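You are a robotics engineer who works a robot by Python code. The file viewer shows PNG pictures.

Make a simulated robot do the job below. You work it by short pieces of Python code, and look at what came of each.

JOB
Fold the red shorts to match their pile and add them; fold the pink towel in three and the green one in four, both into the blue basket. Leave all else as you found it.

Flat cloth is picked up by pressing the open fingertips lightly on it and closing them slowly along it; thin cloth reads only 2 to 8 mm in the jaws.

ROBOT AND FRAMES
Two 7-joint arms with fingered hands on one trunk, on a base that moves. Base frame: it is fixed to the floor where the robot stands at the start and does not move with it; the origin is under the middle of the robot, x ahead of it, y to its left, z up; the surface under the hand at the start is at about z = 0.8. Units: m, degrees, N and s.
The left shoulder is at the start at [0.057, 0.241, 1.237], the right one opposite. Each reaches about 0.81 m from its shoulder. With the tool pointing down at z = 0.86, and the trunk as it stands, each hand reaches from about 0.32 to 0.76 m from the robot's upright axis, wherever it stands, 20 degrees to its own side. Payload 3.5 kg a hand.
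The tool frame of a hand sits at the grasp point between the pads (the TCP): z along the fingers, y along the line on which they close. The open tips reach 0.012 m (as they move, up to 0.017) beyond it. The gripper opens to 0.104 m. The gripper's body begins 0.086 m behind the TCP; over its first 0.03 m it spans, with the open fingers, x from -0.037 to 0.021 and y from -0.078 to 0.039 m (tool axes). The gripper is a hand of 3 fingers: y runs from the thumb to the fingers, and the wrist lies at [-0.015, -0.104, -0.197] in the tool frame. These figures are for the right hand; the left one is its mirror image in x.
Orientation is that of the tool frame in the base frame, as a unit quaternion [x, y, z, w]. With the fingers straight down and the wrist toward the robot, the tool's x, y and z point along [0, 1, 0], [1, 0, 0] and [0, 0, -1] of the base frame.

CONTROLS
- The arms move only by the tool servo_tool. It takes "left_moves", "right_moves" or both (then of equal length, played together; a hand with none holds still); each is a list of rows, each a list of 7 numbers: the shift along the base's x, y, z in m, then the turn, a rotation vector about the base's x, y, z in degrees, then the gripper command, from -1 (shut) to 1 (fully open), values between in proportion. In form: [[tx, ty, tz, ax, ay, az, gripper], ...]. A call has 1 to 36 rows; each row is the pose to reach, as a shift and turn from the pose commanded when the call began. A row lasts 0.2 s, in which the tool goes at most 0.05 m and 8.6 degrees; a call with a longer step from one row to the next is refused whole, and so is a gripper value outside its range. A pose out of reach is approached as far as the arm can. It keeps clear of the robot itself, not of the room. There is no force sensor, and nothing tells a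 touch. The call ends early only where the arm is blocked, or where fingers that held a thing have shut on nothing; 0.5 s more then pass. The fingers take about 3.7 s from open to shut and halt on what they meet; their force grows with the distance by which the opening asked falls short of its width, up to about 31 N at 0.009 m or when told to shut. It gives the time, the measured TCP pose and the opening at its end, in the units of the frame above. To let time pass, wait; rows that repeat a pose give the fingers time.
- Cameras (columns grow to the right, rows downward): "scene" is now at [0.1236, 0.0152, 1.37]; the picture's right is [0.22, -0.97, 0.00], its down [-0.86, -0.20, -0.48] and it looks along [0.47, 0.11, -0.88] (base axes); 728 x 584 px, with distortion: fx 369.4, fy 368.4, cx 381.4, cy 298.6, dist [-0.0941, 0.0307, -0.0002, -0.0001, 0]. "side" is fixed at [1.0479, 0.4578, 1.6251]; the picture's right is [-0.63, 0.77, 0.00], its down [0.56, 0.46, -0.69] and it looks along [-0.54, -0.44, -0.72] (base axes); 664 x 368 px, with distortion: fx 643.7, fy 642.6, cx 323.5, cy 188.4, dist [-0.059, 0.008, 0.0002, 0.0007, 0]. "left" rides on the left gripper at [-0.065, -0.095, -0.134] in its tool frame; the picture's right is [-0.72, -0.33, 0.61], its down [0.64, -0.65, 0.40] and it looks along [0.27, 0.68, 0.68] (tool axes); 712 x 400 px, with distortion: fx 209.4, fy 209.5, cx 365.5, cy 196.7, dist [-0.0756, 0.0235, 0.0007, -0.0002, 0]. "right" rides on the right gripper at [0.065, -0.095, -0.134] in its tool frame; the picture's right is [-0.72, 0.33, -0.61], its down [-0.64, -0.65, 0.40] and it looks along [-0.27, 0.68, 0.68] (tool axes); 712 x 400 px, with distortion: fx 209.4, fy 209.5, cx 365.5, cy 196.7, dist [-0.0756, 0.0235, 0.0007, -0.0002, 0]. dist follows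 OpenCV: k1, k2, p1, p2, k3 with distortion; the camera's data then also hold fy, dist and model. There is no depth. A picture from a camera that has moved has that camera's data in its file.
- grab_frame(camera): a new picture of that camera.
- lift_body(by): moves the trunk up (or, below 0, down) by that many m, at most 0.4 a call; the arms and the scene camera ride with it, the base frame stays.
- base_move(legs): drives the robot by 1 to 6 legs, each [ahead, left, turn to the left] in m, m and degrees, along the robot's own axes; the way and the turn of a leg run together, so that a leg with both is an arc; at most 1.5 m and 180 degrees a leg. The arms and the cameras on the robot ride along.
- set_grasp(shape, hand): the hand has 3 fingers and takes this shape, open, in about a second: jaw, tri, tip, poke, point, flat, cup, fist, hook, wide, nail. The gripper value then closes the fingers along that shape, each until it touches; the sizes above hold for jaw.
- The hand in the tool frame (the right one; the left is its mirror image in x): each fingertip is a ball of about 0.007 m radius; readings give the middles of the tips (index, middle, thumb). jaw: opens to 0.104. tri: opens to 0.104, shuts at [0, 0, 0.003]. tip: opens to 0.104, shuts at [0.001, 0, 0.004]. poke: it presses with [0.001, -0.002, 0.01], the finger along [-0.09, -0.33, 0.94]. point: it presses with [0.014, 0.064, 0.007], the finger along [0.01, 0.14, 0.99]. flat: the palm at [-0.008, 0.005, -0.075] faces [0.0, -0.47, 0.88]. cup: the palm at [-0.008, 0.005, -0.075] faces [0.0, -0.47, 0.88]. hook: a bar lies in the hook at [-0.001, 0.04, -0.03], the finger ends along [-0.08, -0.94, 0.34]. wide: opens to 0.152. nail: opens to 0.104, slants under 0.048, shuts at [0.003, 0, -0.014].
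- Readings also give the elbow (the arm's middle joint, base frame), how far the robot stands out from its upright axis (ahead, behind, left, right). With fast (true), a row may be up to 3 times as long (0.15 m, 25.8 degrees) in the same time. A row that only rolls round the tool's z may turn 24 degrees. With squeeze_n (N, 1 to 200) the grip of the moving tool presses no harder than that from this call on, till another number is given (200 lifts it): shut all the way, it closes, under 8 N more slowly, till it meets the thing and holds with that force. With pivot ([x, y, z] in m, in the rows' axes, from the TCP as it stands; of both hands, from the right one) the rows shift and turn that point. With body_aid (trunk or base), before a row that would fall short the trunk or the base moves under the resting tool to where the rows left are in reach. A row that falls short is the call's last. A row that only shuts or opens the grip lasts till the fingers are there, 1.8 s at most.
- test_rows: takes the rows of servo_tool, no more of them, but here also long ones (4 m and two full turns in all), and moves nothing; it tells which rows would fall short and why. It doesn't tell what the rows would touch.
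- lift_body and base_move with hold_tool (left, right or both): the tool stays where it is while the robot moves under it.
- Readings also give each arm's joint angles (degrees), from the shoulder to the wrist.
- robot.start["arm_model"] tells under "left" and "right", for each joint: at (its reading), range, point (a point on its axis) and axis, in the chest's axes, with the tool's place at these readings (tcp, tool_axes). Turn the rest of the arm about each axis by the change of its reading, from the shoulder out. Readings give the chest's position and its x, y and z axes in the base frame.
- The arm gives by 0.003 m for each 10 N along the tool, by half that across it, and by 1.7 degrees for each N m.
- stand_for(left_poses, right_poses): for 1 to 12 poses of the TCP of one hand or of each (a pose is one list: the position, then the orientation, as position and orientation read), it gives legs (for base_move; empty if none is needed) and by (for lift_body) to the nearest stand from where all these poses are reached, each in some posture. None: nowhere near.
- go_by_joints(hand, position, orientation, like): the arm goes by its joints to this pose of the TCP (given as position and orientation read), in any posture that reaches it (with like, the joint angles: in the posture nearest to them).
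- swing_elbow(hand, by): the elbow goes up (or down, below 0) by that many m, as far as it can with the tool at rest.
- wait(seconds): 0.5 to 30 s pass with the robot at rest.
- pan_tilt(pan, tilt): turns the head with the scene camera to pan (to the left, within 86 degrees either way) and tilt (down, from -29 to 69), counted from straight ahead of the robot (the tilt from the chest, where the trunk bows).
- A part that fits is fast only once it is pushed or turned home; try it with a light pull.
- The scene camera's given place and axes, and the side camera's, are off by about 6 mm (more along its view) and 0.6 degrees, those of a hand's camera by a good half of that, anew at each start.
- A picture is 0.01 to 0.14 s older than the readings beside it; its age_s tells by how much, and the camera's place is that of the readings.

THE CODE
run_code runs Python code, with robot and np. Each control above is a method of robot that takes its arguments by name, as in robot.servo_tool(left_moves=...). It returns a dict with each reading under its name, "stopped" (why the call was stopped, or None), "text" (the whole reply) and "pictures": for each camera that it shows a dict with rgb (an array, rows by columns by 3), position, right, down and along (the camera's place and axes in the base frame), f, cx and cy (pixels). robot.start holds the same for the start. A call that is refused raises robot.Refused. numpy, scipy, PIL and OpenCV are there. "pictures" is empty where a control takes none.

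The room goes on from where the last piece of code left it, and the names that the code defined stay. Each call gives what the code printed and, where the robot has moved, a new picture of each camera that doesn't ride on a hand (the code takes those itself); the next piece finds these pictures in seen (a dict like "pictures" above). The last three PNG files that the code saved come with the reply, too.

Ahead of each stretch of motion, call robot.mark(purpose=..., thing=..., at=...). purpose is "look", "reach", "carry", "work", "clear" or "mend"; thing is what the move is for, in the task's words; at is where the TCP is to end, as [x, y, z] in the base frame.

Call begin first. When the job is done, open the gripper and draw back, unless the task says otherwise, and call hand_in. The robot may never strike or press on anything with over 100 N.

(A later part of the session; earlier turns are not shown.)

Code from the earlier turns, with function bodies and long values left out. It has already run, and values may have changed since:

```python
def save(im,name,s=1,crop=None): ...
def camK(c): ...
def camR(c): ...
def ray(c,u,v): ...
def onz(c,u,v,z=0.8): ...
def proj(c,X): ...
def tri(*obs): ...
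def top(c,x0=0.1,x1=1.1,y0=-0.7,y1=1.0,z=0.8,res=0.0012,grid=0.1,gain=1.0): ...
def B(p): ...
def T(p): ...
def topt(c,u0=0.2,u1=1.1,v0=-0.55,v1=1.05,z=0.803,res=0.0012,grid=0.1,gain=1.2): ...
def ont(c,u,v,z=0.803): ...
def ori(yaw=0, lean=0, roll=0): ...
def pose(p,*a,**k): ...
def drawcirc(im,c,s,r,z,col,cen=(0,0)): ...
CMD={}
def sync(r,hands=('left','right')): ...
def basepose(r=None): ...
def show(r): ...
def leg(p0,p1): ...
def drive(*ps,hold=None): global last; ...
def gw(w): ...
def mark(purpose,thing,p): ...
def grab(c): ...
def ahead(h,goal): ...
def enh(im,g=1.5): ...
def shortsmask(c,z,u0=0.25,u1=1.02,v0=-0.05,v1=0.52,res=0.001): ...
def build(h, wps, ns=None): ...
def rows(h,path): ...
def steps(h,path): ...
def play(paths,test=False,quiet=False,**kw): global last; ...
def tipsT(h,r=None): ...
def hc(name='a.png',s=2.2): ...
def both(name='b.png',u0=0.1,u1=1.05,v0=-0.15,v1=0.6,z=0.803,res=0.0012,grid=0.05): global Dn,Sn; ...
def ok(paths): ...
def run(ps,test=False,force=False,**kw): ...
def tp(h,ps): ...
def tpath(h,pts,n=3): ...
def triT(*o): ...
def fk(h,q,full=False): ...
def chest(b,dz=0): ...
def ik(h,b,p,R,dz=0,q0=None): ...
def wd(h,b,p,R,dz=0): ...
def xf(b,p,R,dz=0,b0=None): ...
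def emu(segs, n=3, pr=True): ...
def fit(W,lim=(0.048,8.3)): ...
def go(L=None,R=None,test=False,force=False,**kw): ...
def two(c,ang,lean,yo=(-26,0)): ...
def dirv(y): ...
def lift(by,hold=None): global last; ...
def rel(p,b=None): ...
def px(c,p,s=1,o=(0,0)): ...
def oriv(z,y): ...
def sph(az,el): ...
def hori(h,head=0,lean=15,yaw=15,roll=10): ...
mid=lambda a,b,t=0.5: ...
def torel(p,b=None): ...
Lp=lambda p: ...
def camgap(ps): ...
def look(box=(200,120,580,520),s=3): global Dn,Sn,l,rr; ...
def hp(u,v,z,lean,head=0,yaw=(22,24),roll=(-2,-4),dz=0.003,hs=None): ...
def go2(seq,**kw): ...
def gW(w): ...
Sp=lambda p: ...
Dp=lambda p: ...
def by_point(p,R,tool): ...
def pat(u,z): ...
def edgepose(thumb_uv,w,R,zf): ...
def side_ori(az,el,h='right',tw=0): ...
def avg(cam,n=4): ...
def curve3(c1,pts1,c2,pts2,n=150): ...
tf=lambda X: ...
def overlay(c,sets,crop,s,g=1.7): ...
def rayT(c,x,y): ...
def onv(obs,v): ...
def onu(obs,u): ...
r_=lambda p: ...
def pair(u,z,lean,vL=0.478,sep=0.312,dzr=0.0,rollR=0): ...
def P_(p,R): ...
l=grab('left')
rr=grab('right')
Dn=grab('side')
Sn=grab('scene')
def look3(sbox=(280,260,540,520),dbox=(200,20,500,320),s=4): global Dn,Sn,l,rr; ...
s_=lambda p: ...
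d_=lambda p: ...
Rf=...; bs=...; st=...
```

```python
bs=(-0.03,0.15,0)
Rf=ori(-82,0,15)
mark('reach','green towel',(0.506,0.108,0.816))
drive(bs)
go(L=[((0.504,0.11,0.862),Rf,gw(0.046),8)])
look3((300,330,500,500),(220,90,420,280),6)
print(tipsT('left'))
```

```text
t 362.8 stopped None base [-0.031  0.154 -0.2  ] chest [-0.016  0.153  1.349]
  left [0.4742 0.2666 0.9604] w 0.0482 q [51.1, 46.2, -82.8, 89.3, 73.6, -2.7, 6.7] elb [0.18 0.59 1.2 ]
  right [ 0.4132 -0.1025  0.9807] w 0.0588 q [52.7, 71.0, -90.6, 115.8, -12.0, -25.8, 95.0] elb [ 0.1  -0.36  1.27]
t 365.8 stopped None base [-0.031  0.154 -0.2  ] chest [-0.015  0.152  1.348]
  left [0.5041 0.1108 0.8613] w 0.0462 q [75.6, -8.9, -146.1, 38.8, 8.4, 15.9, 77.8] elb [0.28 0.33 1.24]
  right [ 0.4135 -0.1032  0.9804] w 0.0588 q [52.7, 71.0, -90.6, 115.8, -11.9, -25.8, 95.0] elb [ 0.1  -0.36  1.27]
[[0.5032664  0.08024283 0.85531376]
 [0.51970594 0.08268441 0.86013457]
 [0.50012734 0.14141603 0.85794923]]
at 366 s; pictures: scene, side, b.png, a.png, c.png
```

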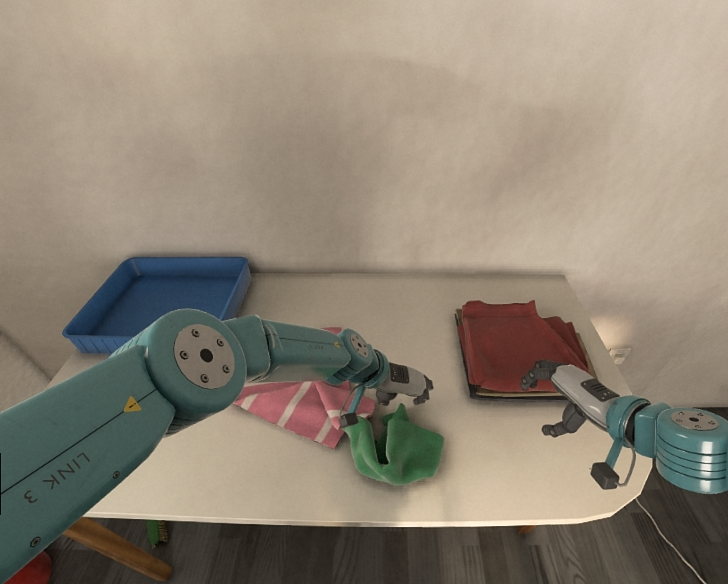

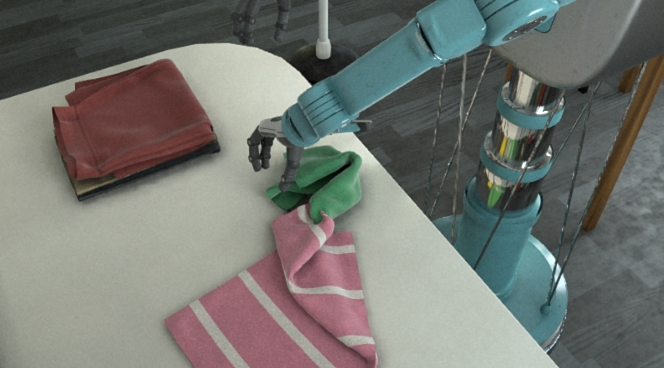

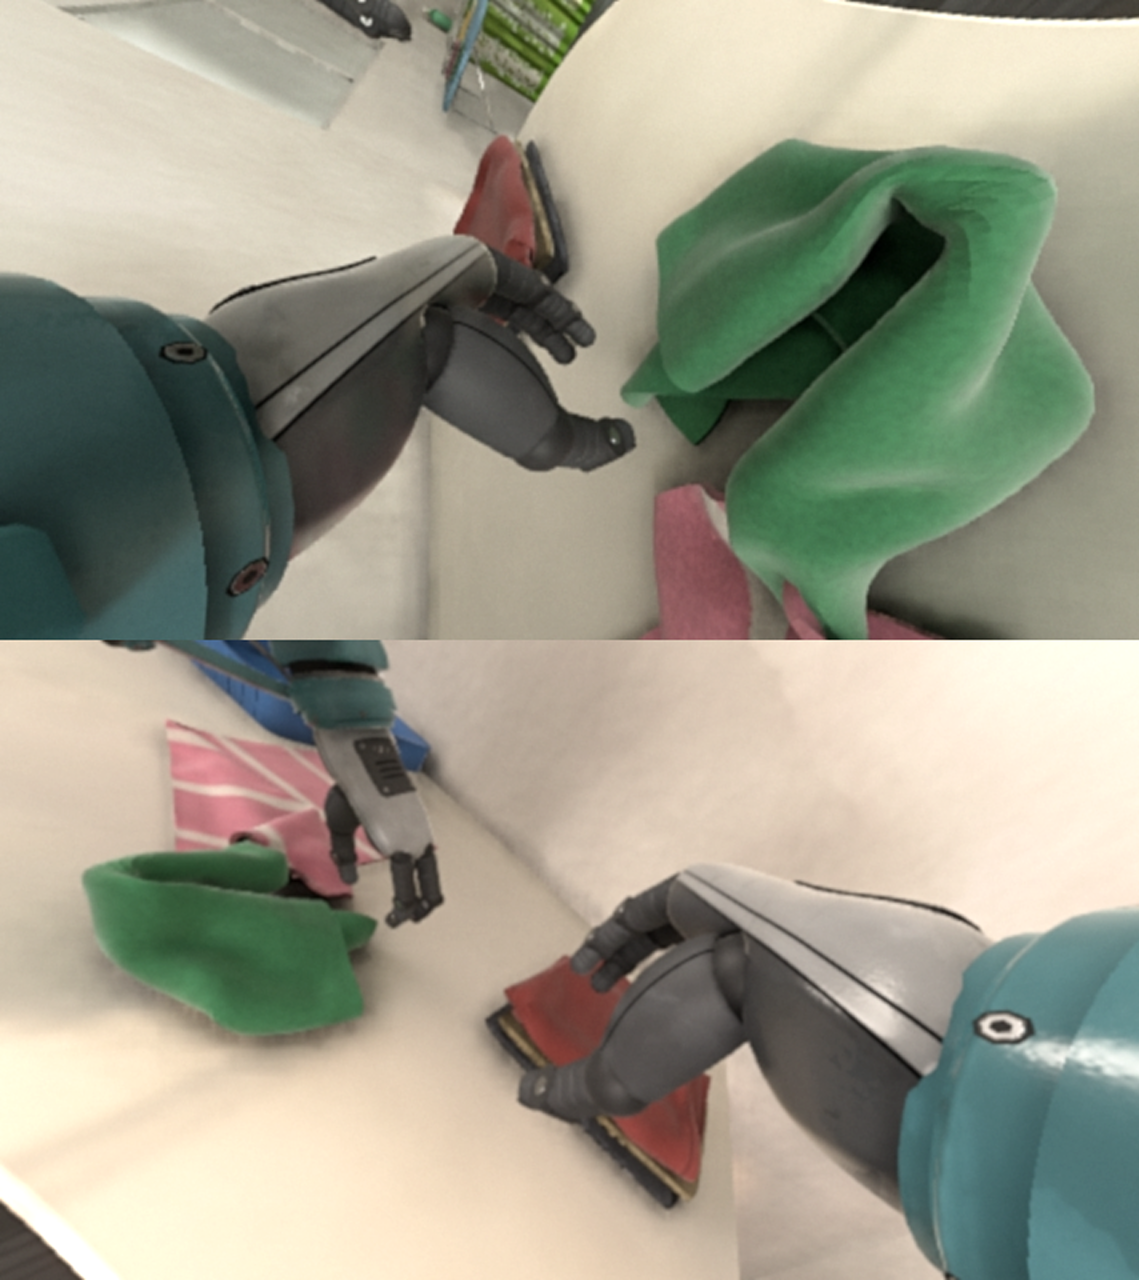

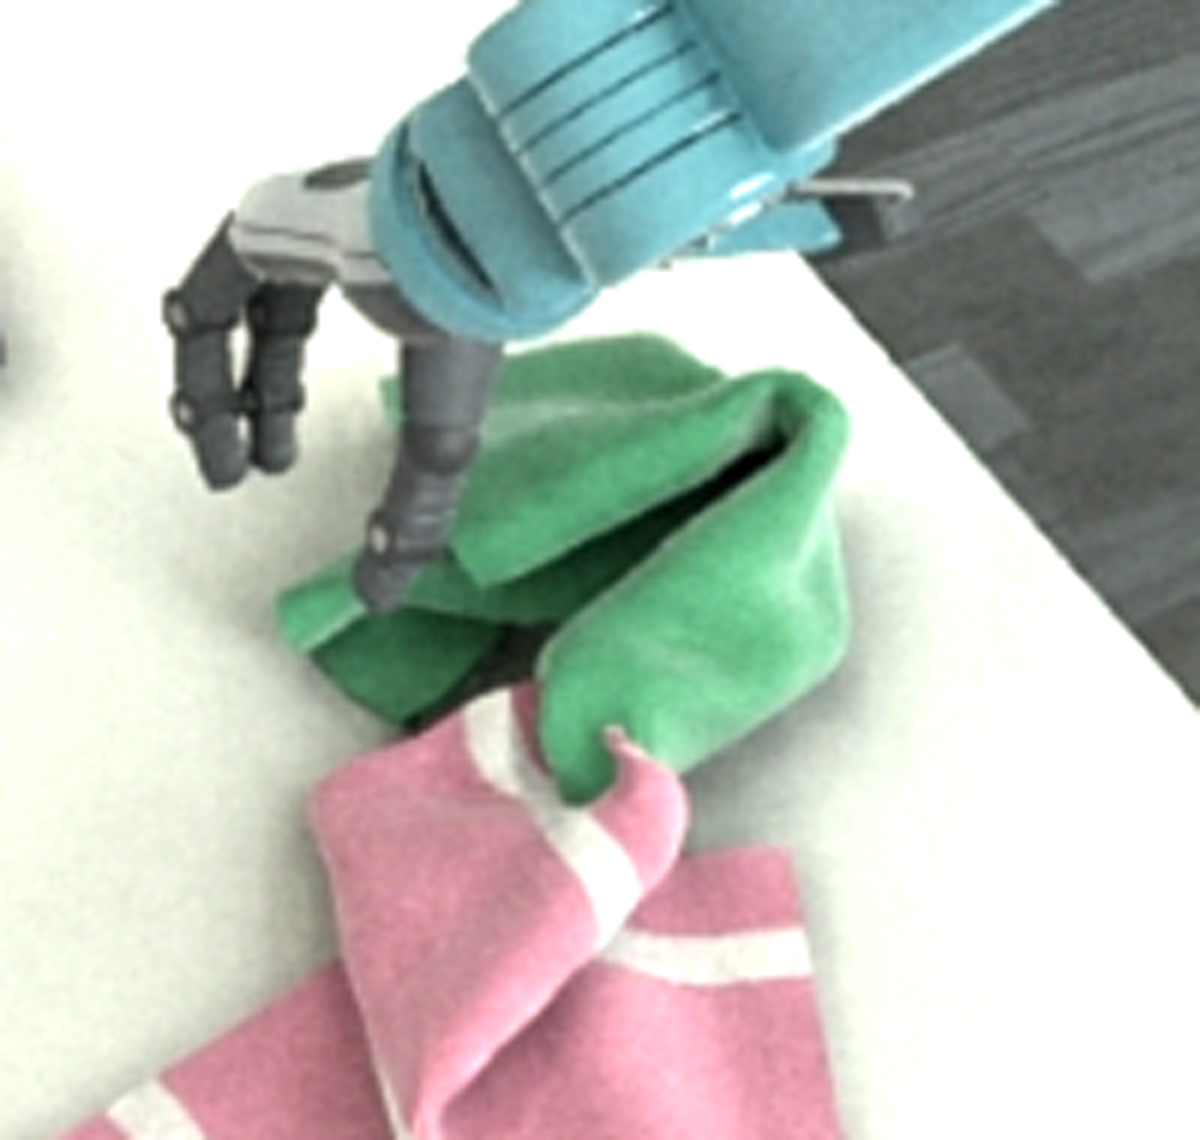

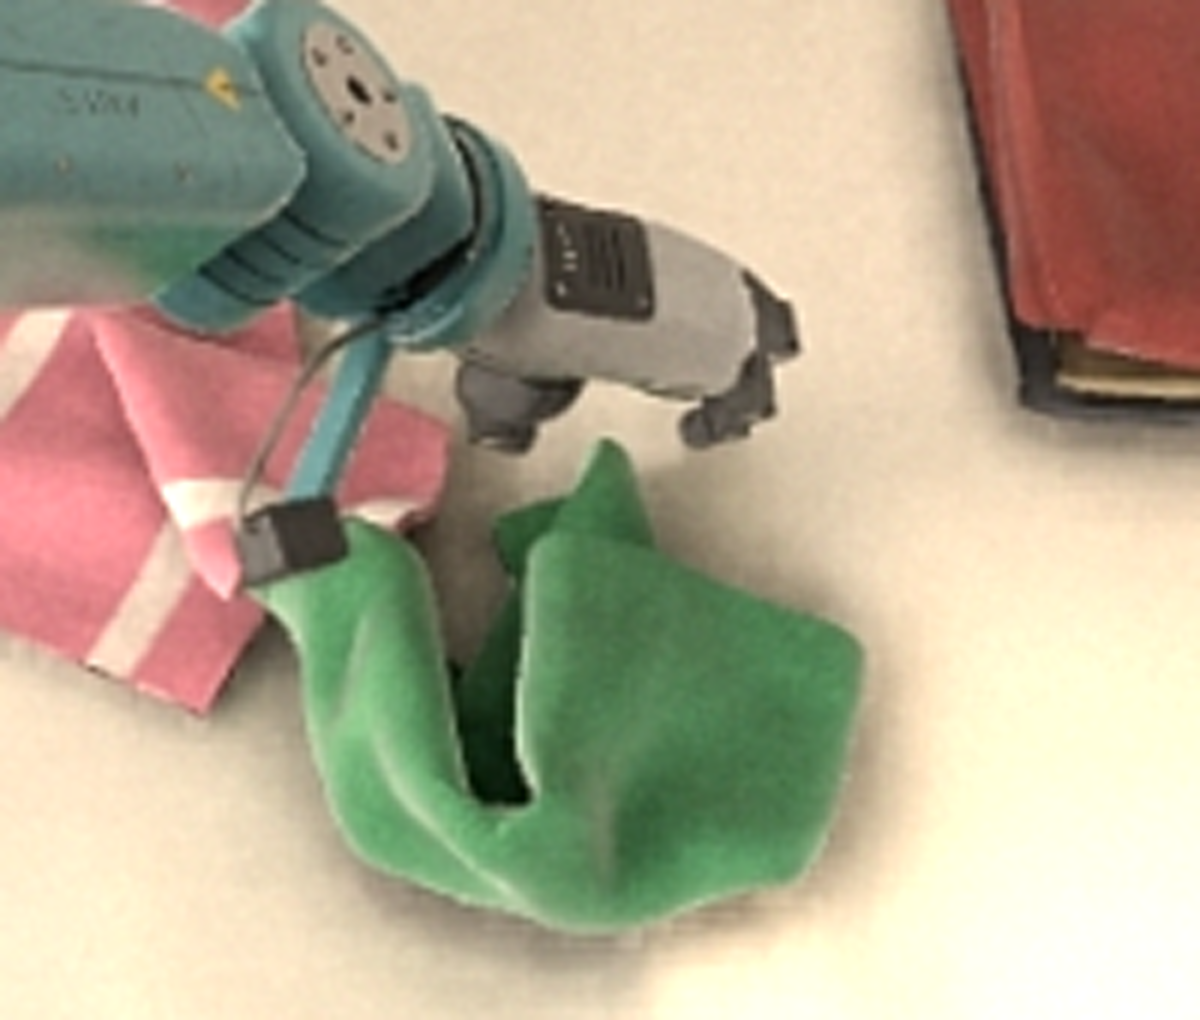

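```python
save(enh(l['rgb'],1.7),'a.png',10,(370,190,500,300))
save(enh(rr['rgb'],1.7),'b.png',12,(170,130,270,230))
save(enh(Dn['rgb'],1.6),'c.png',16,(255,170,325,225))
```

```text
at 366 s; pictures: a.png, b.png, c.png
```

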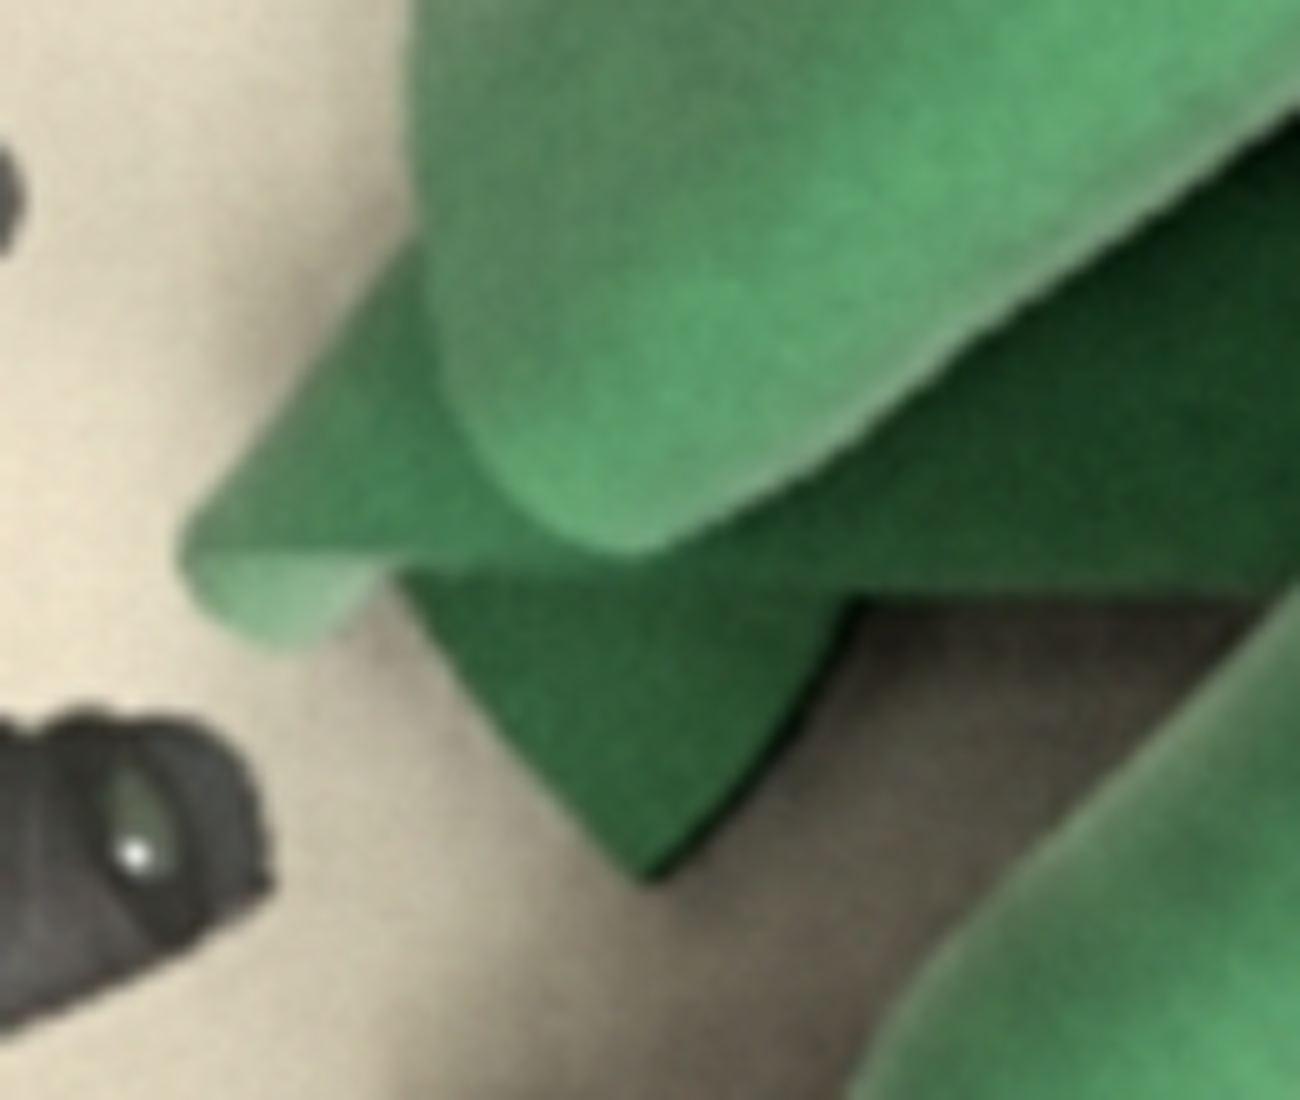

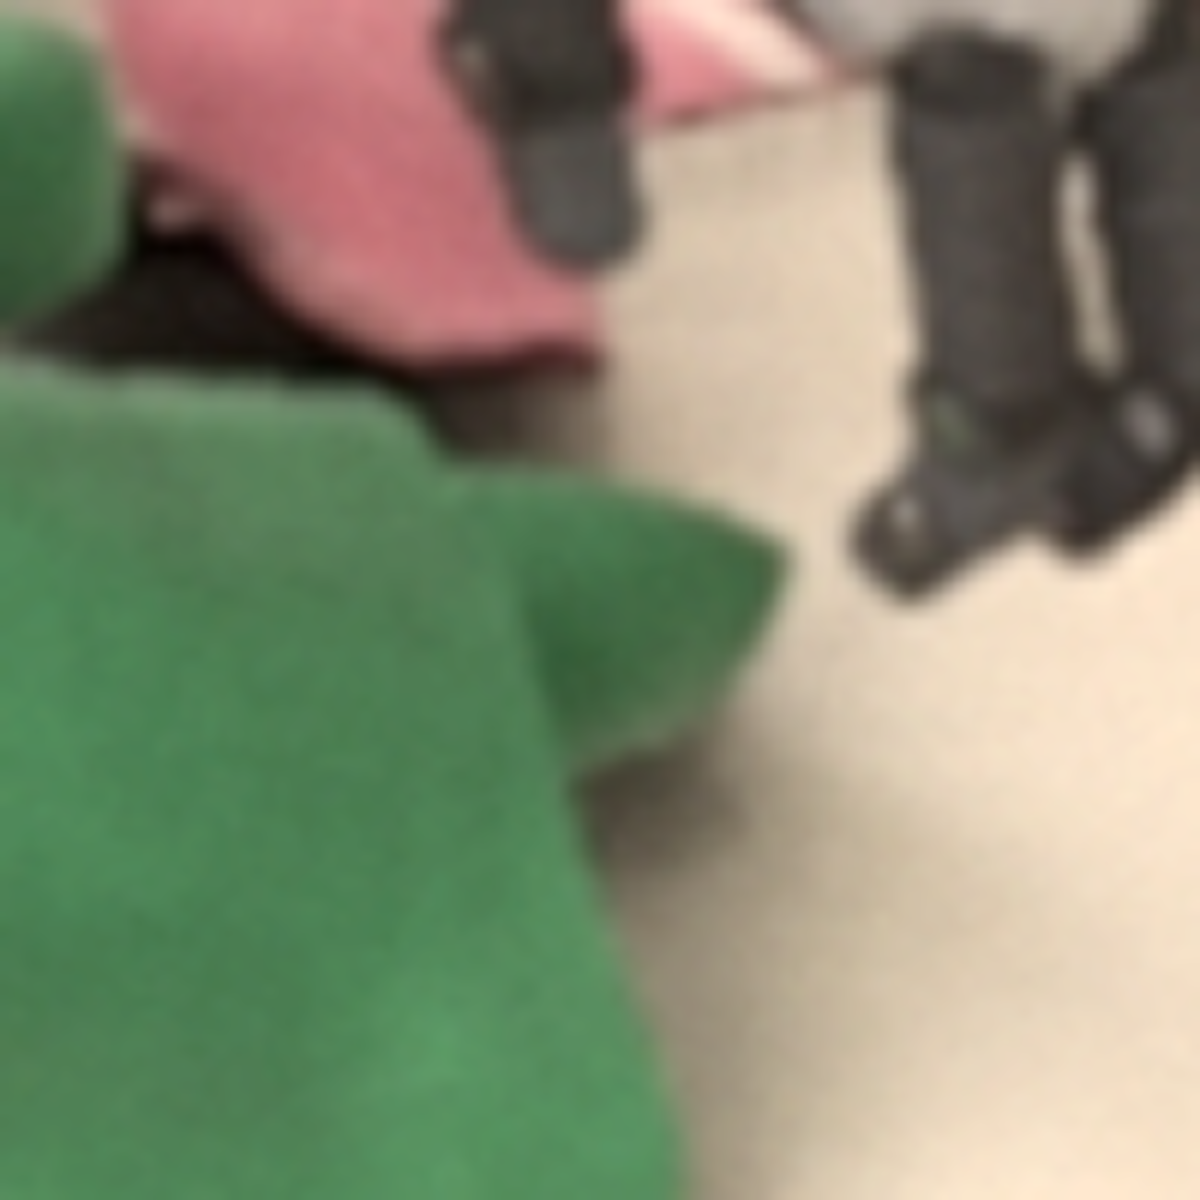

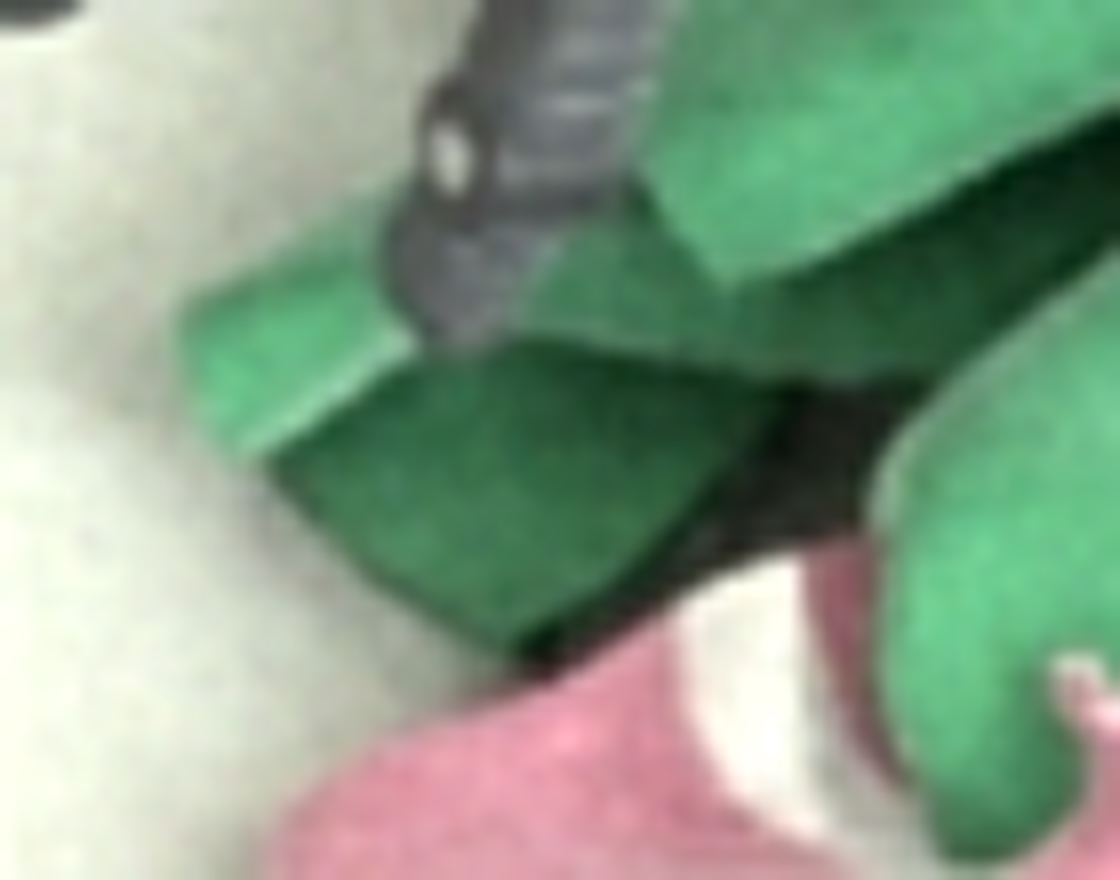

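```python
l_=lambda p:px(l,p,10,(370,190)); r_=lambda p:px(rr,p,12,(170,130)); d_=lambda p:px(Dn,p,16,(255,170)); s_=lambda p:px(Sn,p,6,(300,330))
print('fin far',triT(l_((182,555)),r_((790,555))),triT(l_((182,555)),s_((608,438))))
print('corner tip',triT(l_((290,655)),d_((245,460))))
print('flat corner',triT(l_((650,885)),s_((497,518))))
_=curve3(l_,[(300,555),(450,560),(600,570),(850,595)],d_,[(180,320),(400,330),(520,335),(650,360),(780,385),(930,380)])
print('upper flap tip',triT(l_((630,550)),d_((725,285))))
```

```text
fin far (array([0.5093, 0.1099, 0.8331]), array([0.0032, 0.0032])) (array([0.5065, 0.1121, 0.8393]), array([0.0013, 0.0013]))
corner tip (array([0.5181, 0.1149, 0.8179]), array([0.0008, 0.0008]))
flat corner (array([0.4897, 0.1502, 0.816 ]), array([0.0018, 0.0018]))
(300, 555) -> [379. 329.] [0.5019 0.1149 0.8311] [0. 0.]
(450, 560) -> [535. 338.] [0.4877 0.1235 0.8306] [0. 0.]
(600, 570) -> [657. 361.] [0.4767 0.1305 0.8279] [0. 0.]
(850, 595) -> [854. 383.] [0.4592 0.1425 0.827 ] [0.0001 0.0001]
upper flap tip (array([0.469 , 0.1334, 0.8374]), array([0.001, 0.001]))
at 366 s; pictures: none, as the robot has not moved
```

```python
W=[((0.503,0.107,0.826),Rf,gw(0.042),3),(None,None,gw(0.008),6),(None,None,-1,2)]
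mark('reach','green towel',(0.503,0.107,0.826))
go(L=W)
look3((300,330,500,500),(220,90,420,280),6)
print(tipsT('left'))
```

```text
Traceback (most recent call last):
  File "code119", line 3, in <module>
    go(L=W)
    ~~^^^^^
  File "code22", line 16, in go
    return run(ps,test,force,**kw)
  File "code12", line 18, in run
    if not good and not force: raise RuntimeError(t)
                               ^^^^^^^^^^^^^^^^^^^^^
RuntimeError: left hand would fall short: row 3, 4, 8, 10 (row 3: the arm is stretched; short by 0.004 m and 0.0 degrees; the last pose is in reach with the trunk moved by -0.1 m; with body_aid the robot looks for a place from which the rows are in reach)
at 366 s; pictures: scene, side
```

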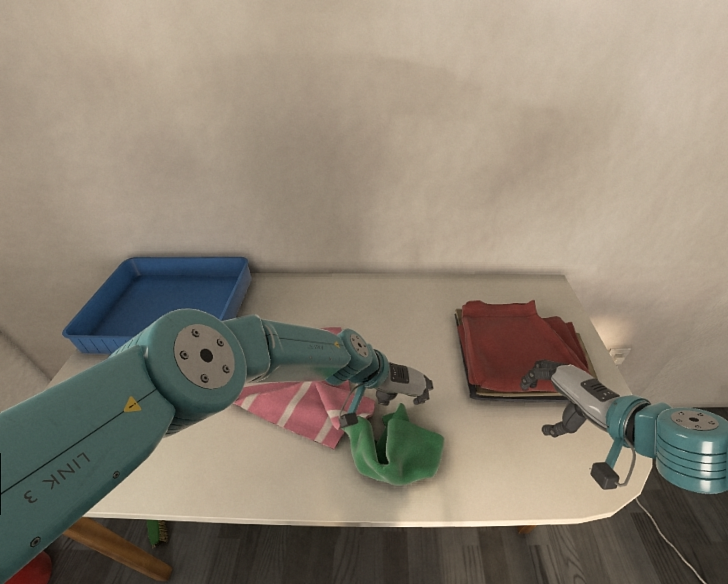

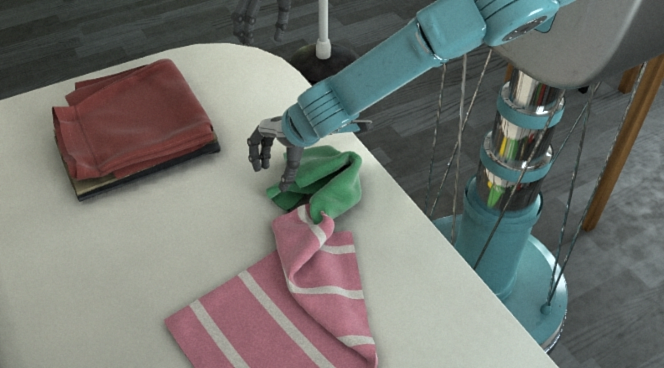

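```python
Rf=ori(-78,4,22)
W=[((0.503,0.107,0.827),Rf,gw(0.042),3),(None,None,gw(0.008),6),(None,None,-1,2)]
if go(L=W,test=True):
    mark('reach','green towel',(0.503,0.107,0.827))
    go(L=W)
    look3((300,330,500,500),(220,90,420,280),6)
    print(tipsT('left'))
```

```text
{'left': (np.float64(0.0161), np.float64(3.04))} every row is in reach
t 369.4 stopped None base [-0.031  0.154 -0.2  ] chest [-0.015  0.152  1.348]
  left [0.503  0.1079 0.8268] w 0.0088 q [65.5, -5.2, -130.6, 37.7, 4.6, 4.2, 62.9] elb [0.26 0.34 1.2 ]
  right [ 0.4135 -0.1032  0.9804] w 0.0588 q [52.7, 71.0, -90.6, 115.8, -11.9, -25.8, 95.0] elb [ 0.1  -0.36  1.27]
[[0.50176882 0.09480623 0.82264636]
 [0.51677744 0.09969928 0.82989407]
 [0.5016066  0.11376307 0.82468394]]
at 369 s; pictures: scene, side, b.png, a.png, c.png
```

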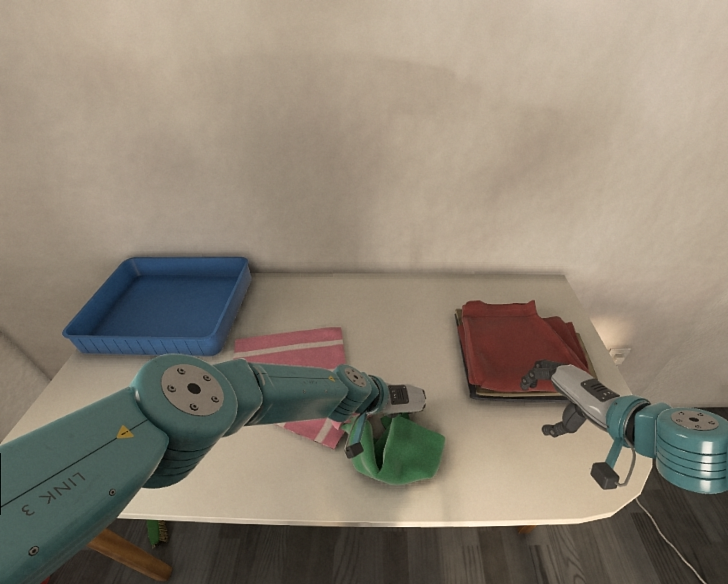

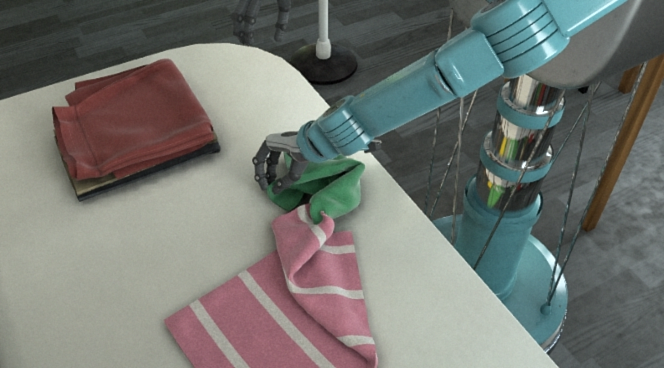

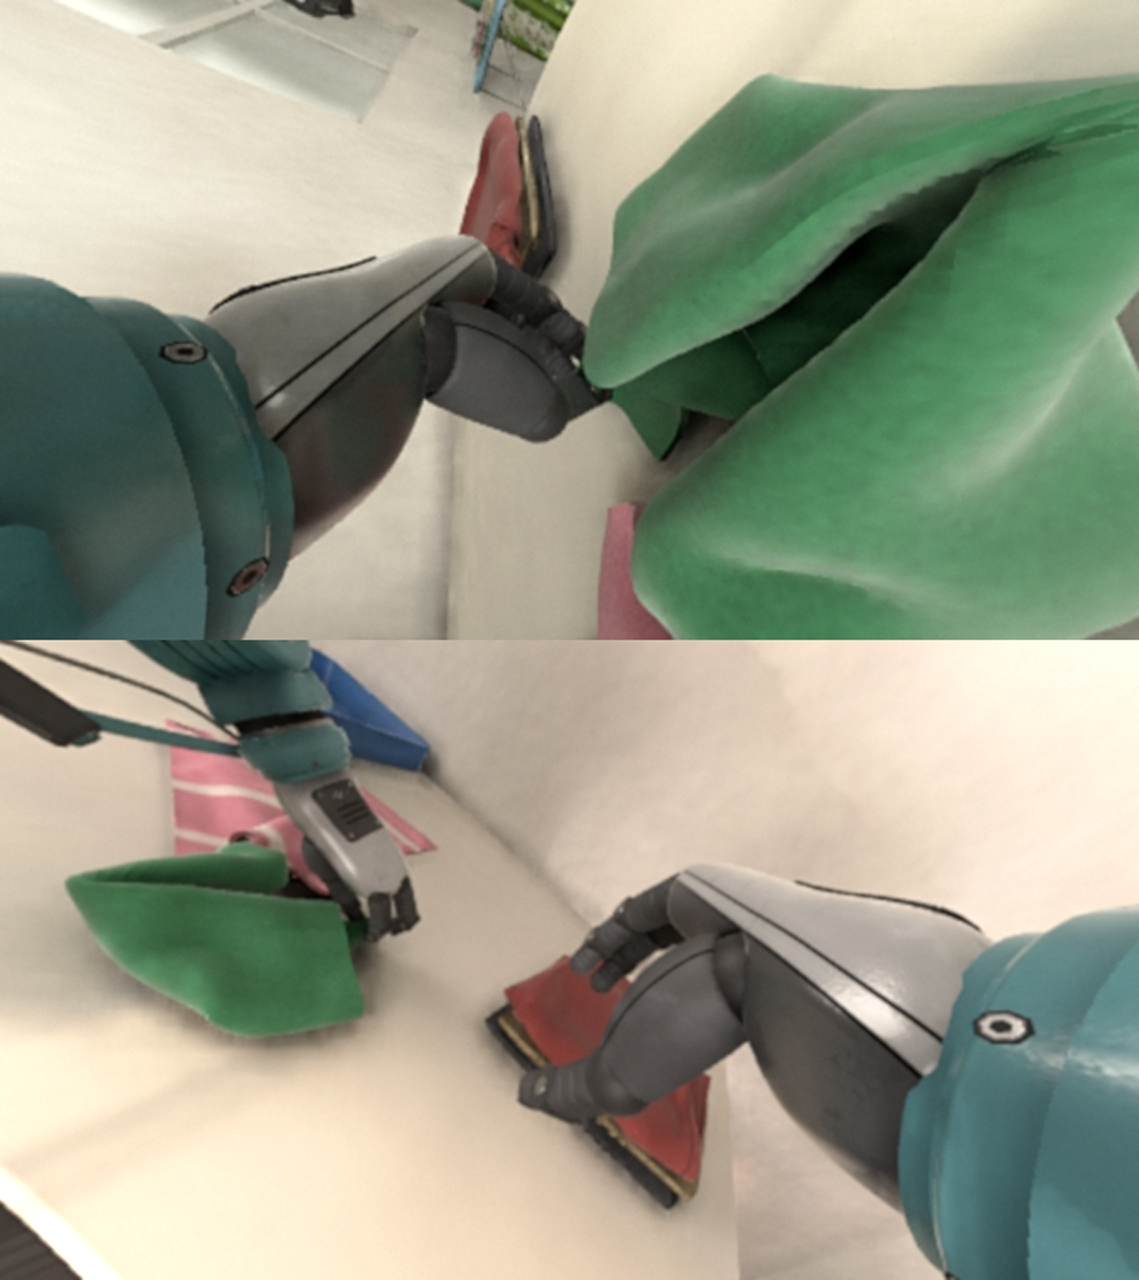

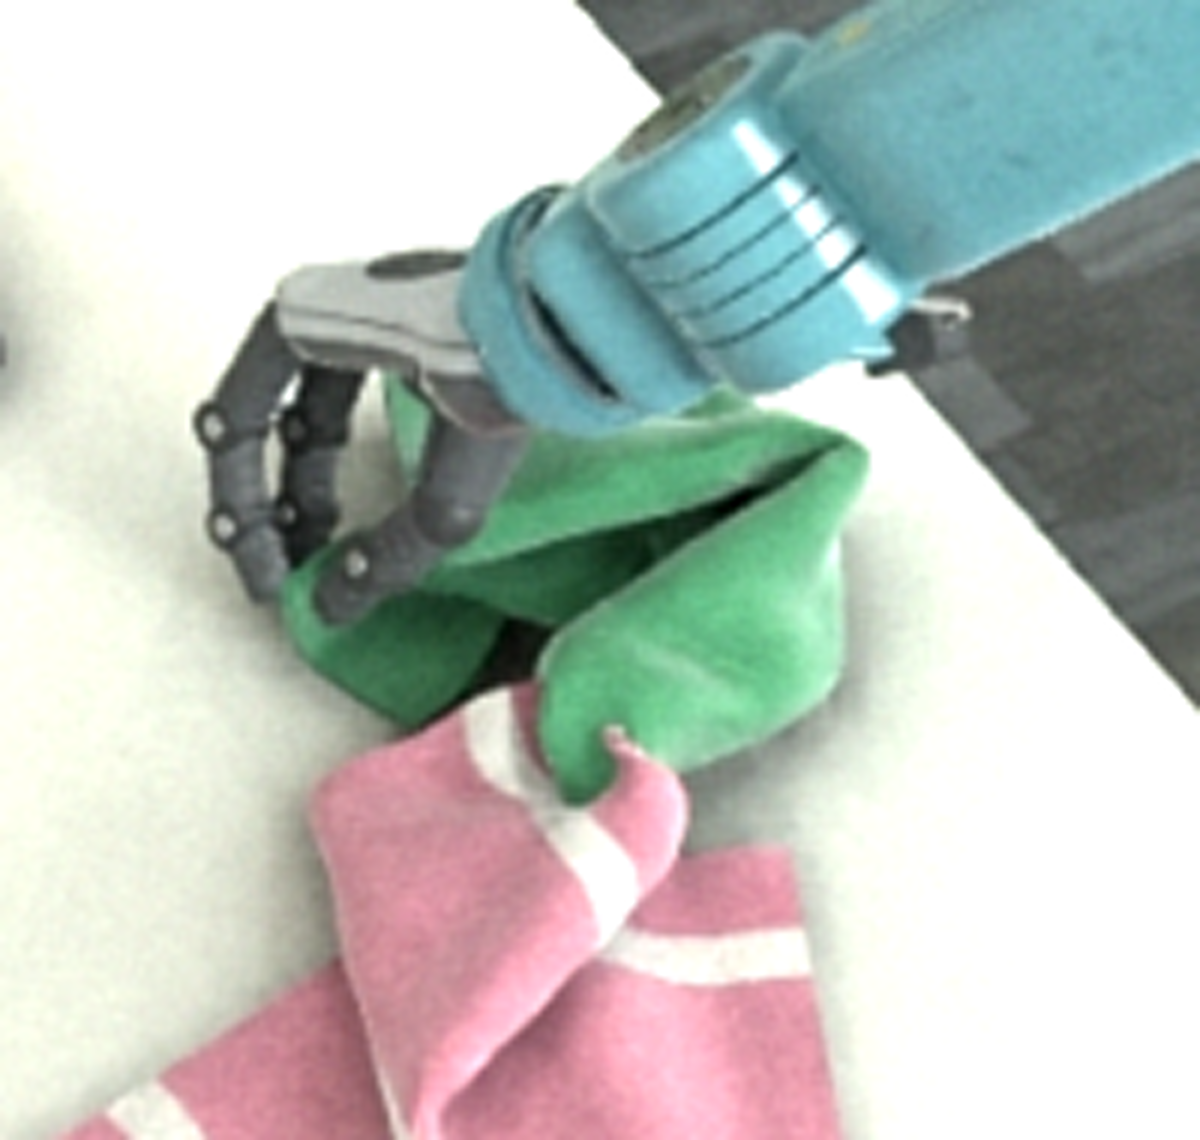

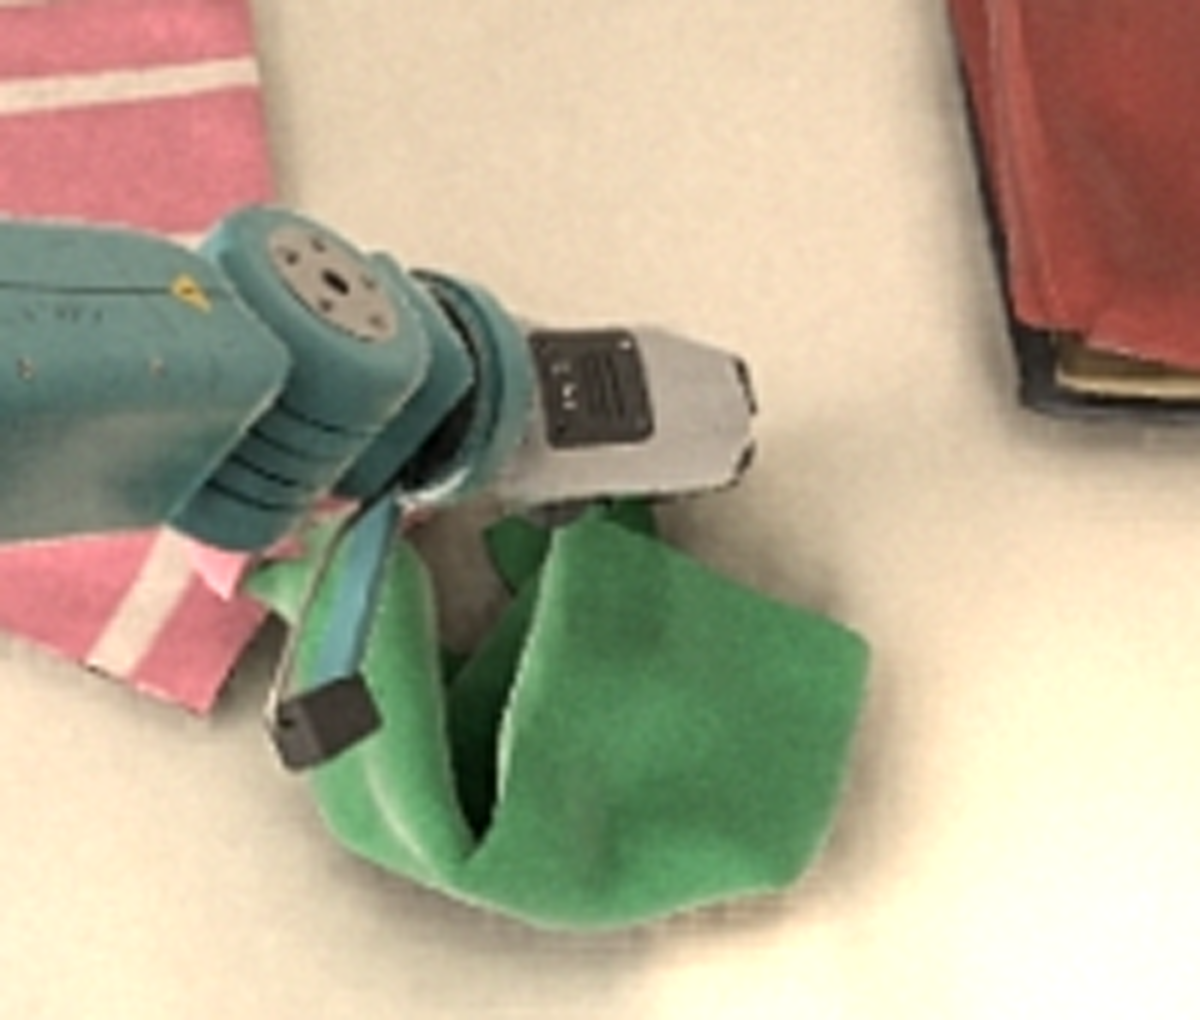

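```python
WL=[((0.51,0.115,0.88),None,-1,2),((0.49,0.19,1.02),ori(-55,20,12),-1,5),((0.46,0.24,1.17),ori(-30,38,0),-1,5)]
WR=[(None,None,None,2),((0.41,-0.08,0.99),ori(25,25,15),gw(0.05),5),((0.40,-0.03,1.0),ori(35,30,20),gw(0.05),5)]
print(go(WL,WR,test=True))
mark('carry','green towel',(0.46,0.24,1.17))
go(WL,WR)
look3((240,220,500,500),(150,0,450,300),4)
```

```text
{'left': (np.float64(0.0338), np.float64(5.63)), 'right': (np.float64(0.0128), np.float64(2.89))} every row is in reach
True
t 372.4 stopped None base [-0.031  0.154 -0.2  ] chest [-0.015  0.152  1.349]
  left [0.4596 0.2406 1.1695] w 0.0039 q [81.2, 53.4, -96.9, 129.1, -2.3, -46.5, 86.8] elb [0.2  0.62 1.31]
  right [ 0.4006 -0.0309  0.9998] w 0.0497 q [31.7, 64.2, -63.3, 105.2, -29.3, 10.0, 102.0] elb [ 0.09 -0.35  1.22]
at 375 s; pictures: scene, side, b.png, a.png, c.png
```

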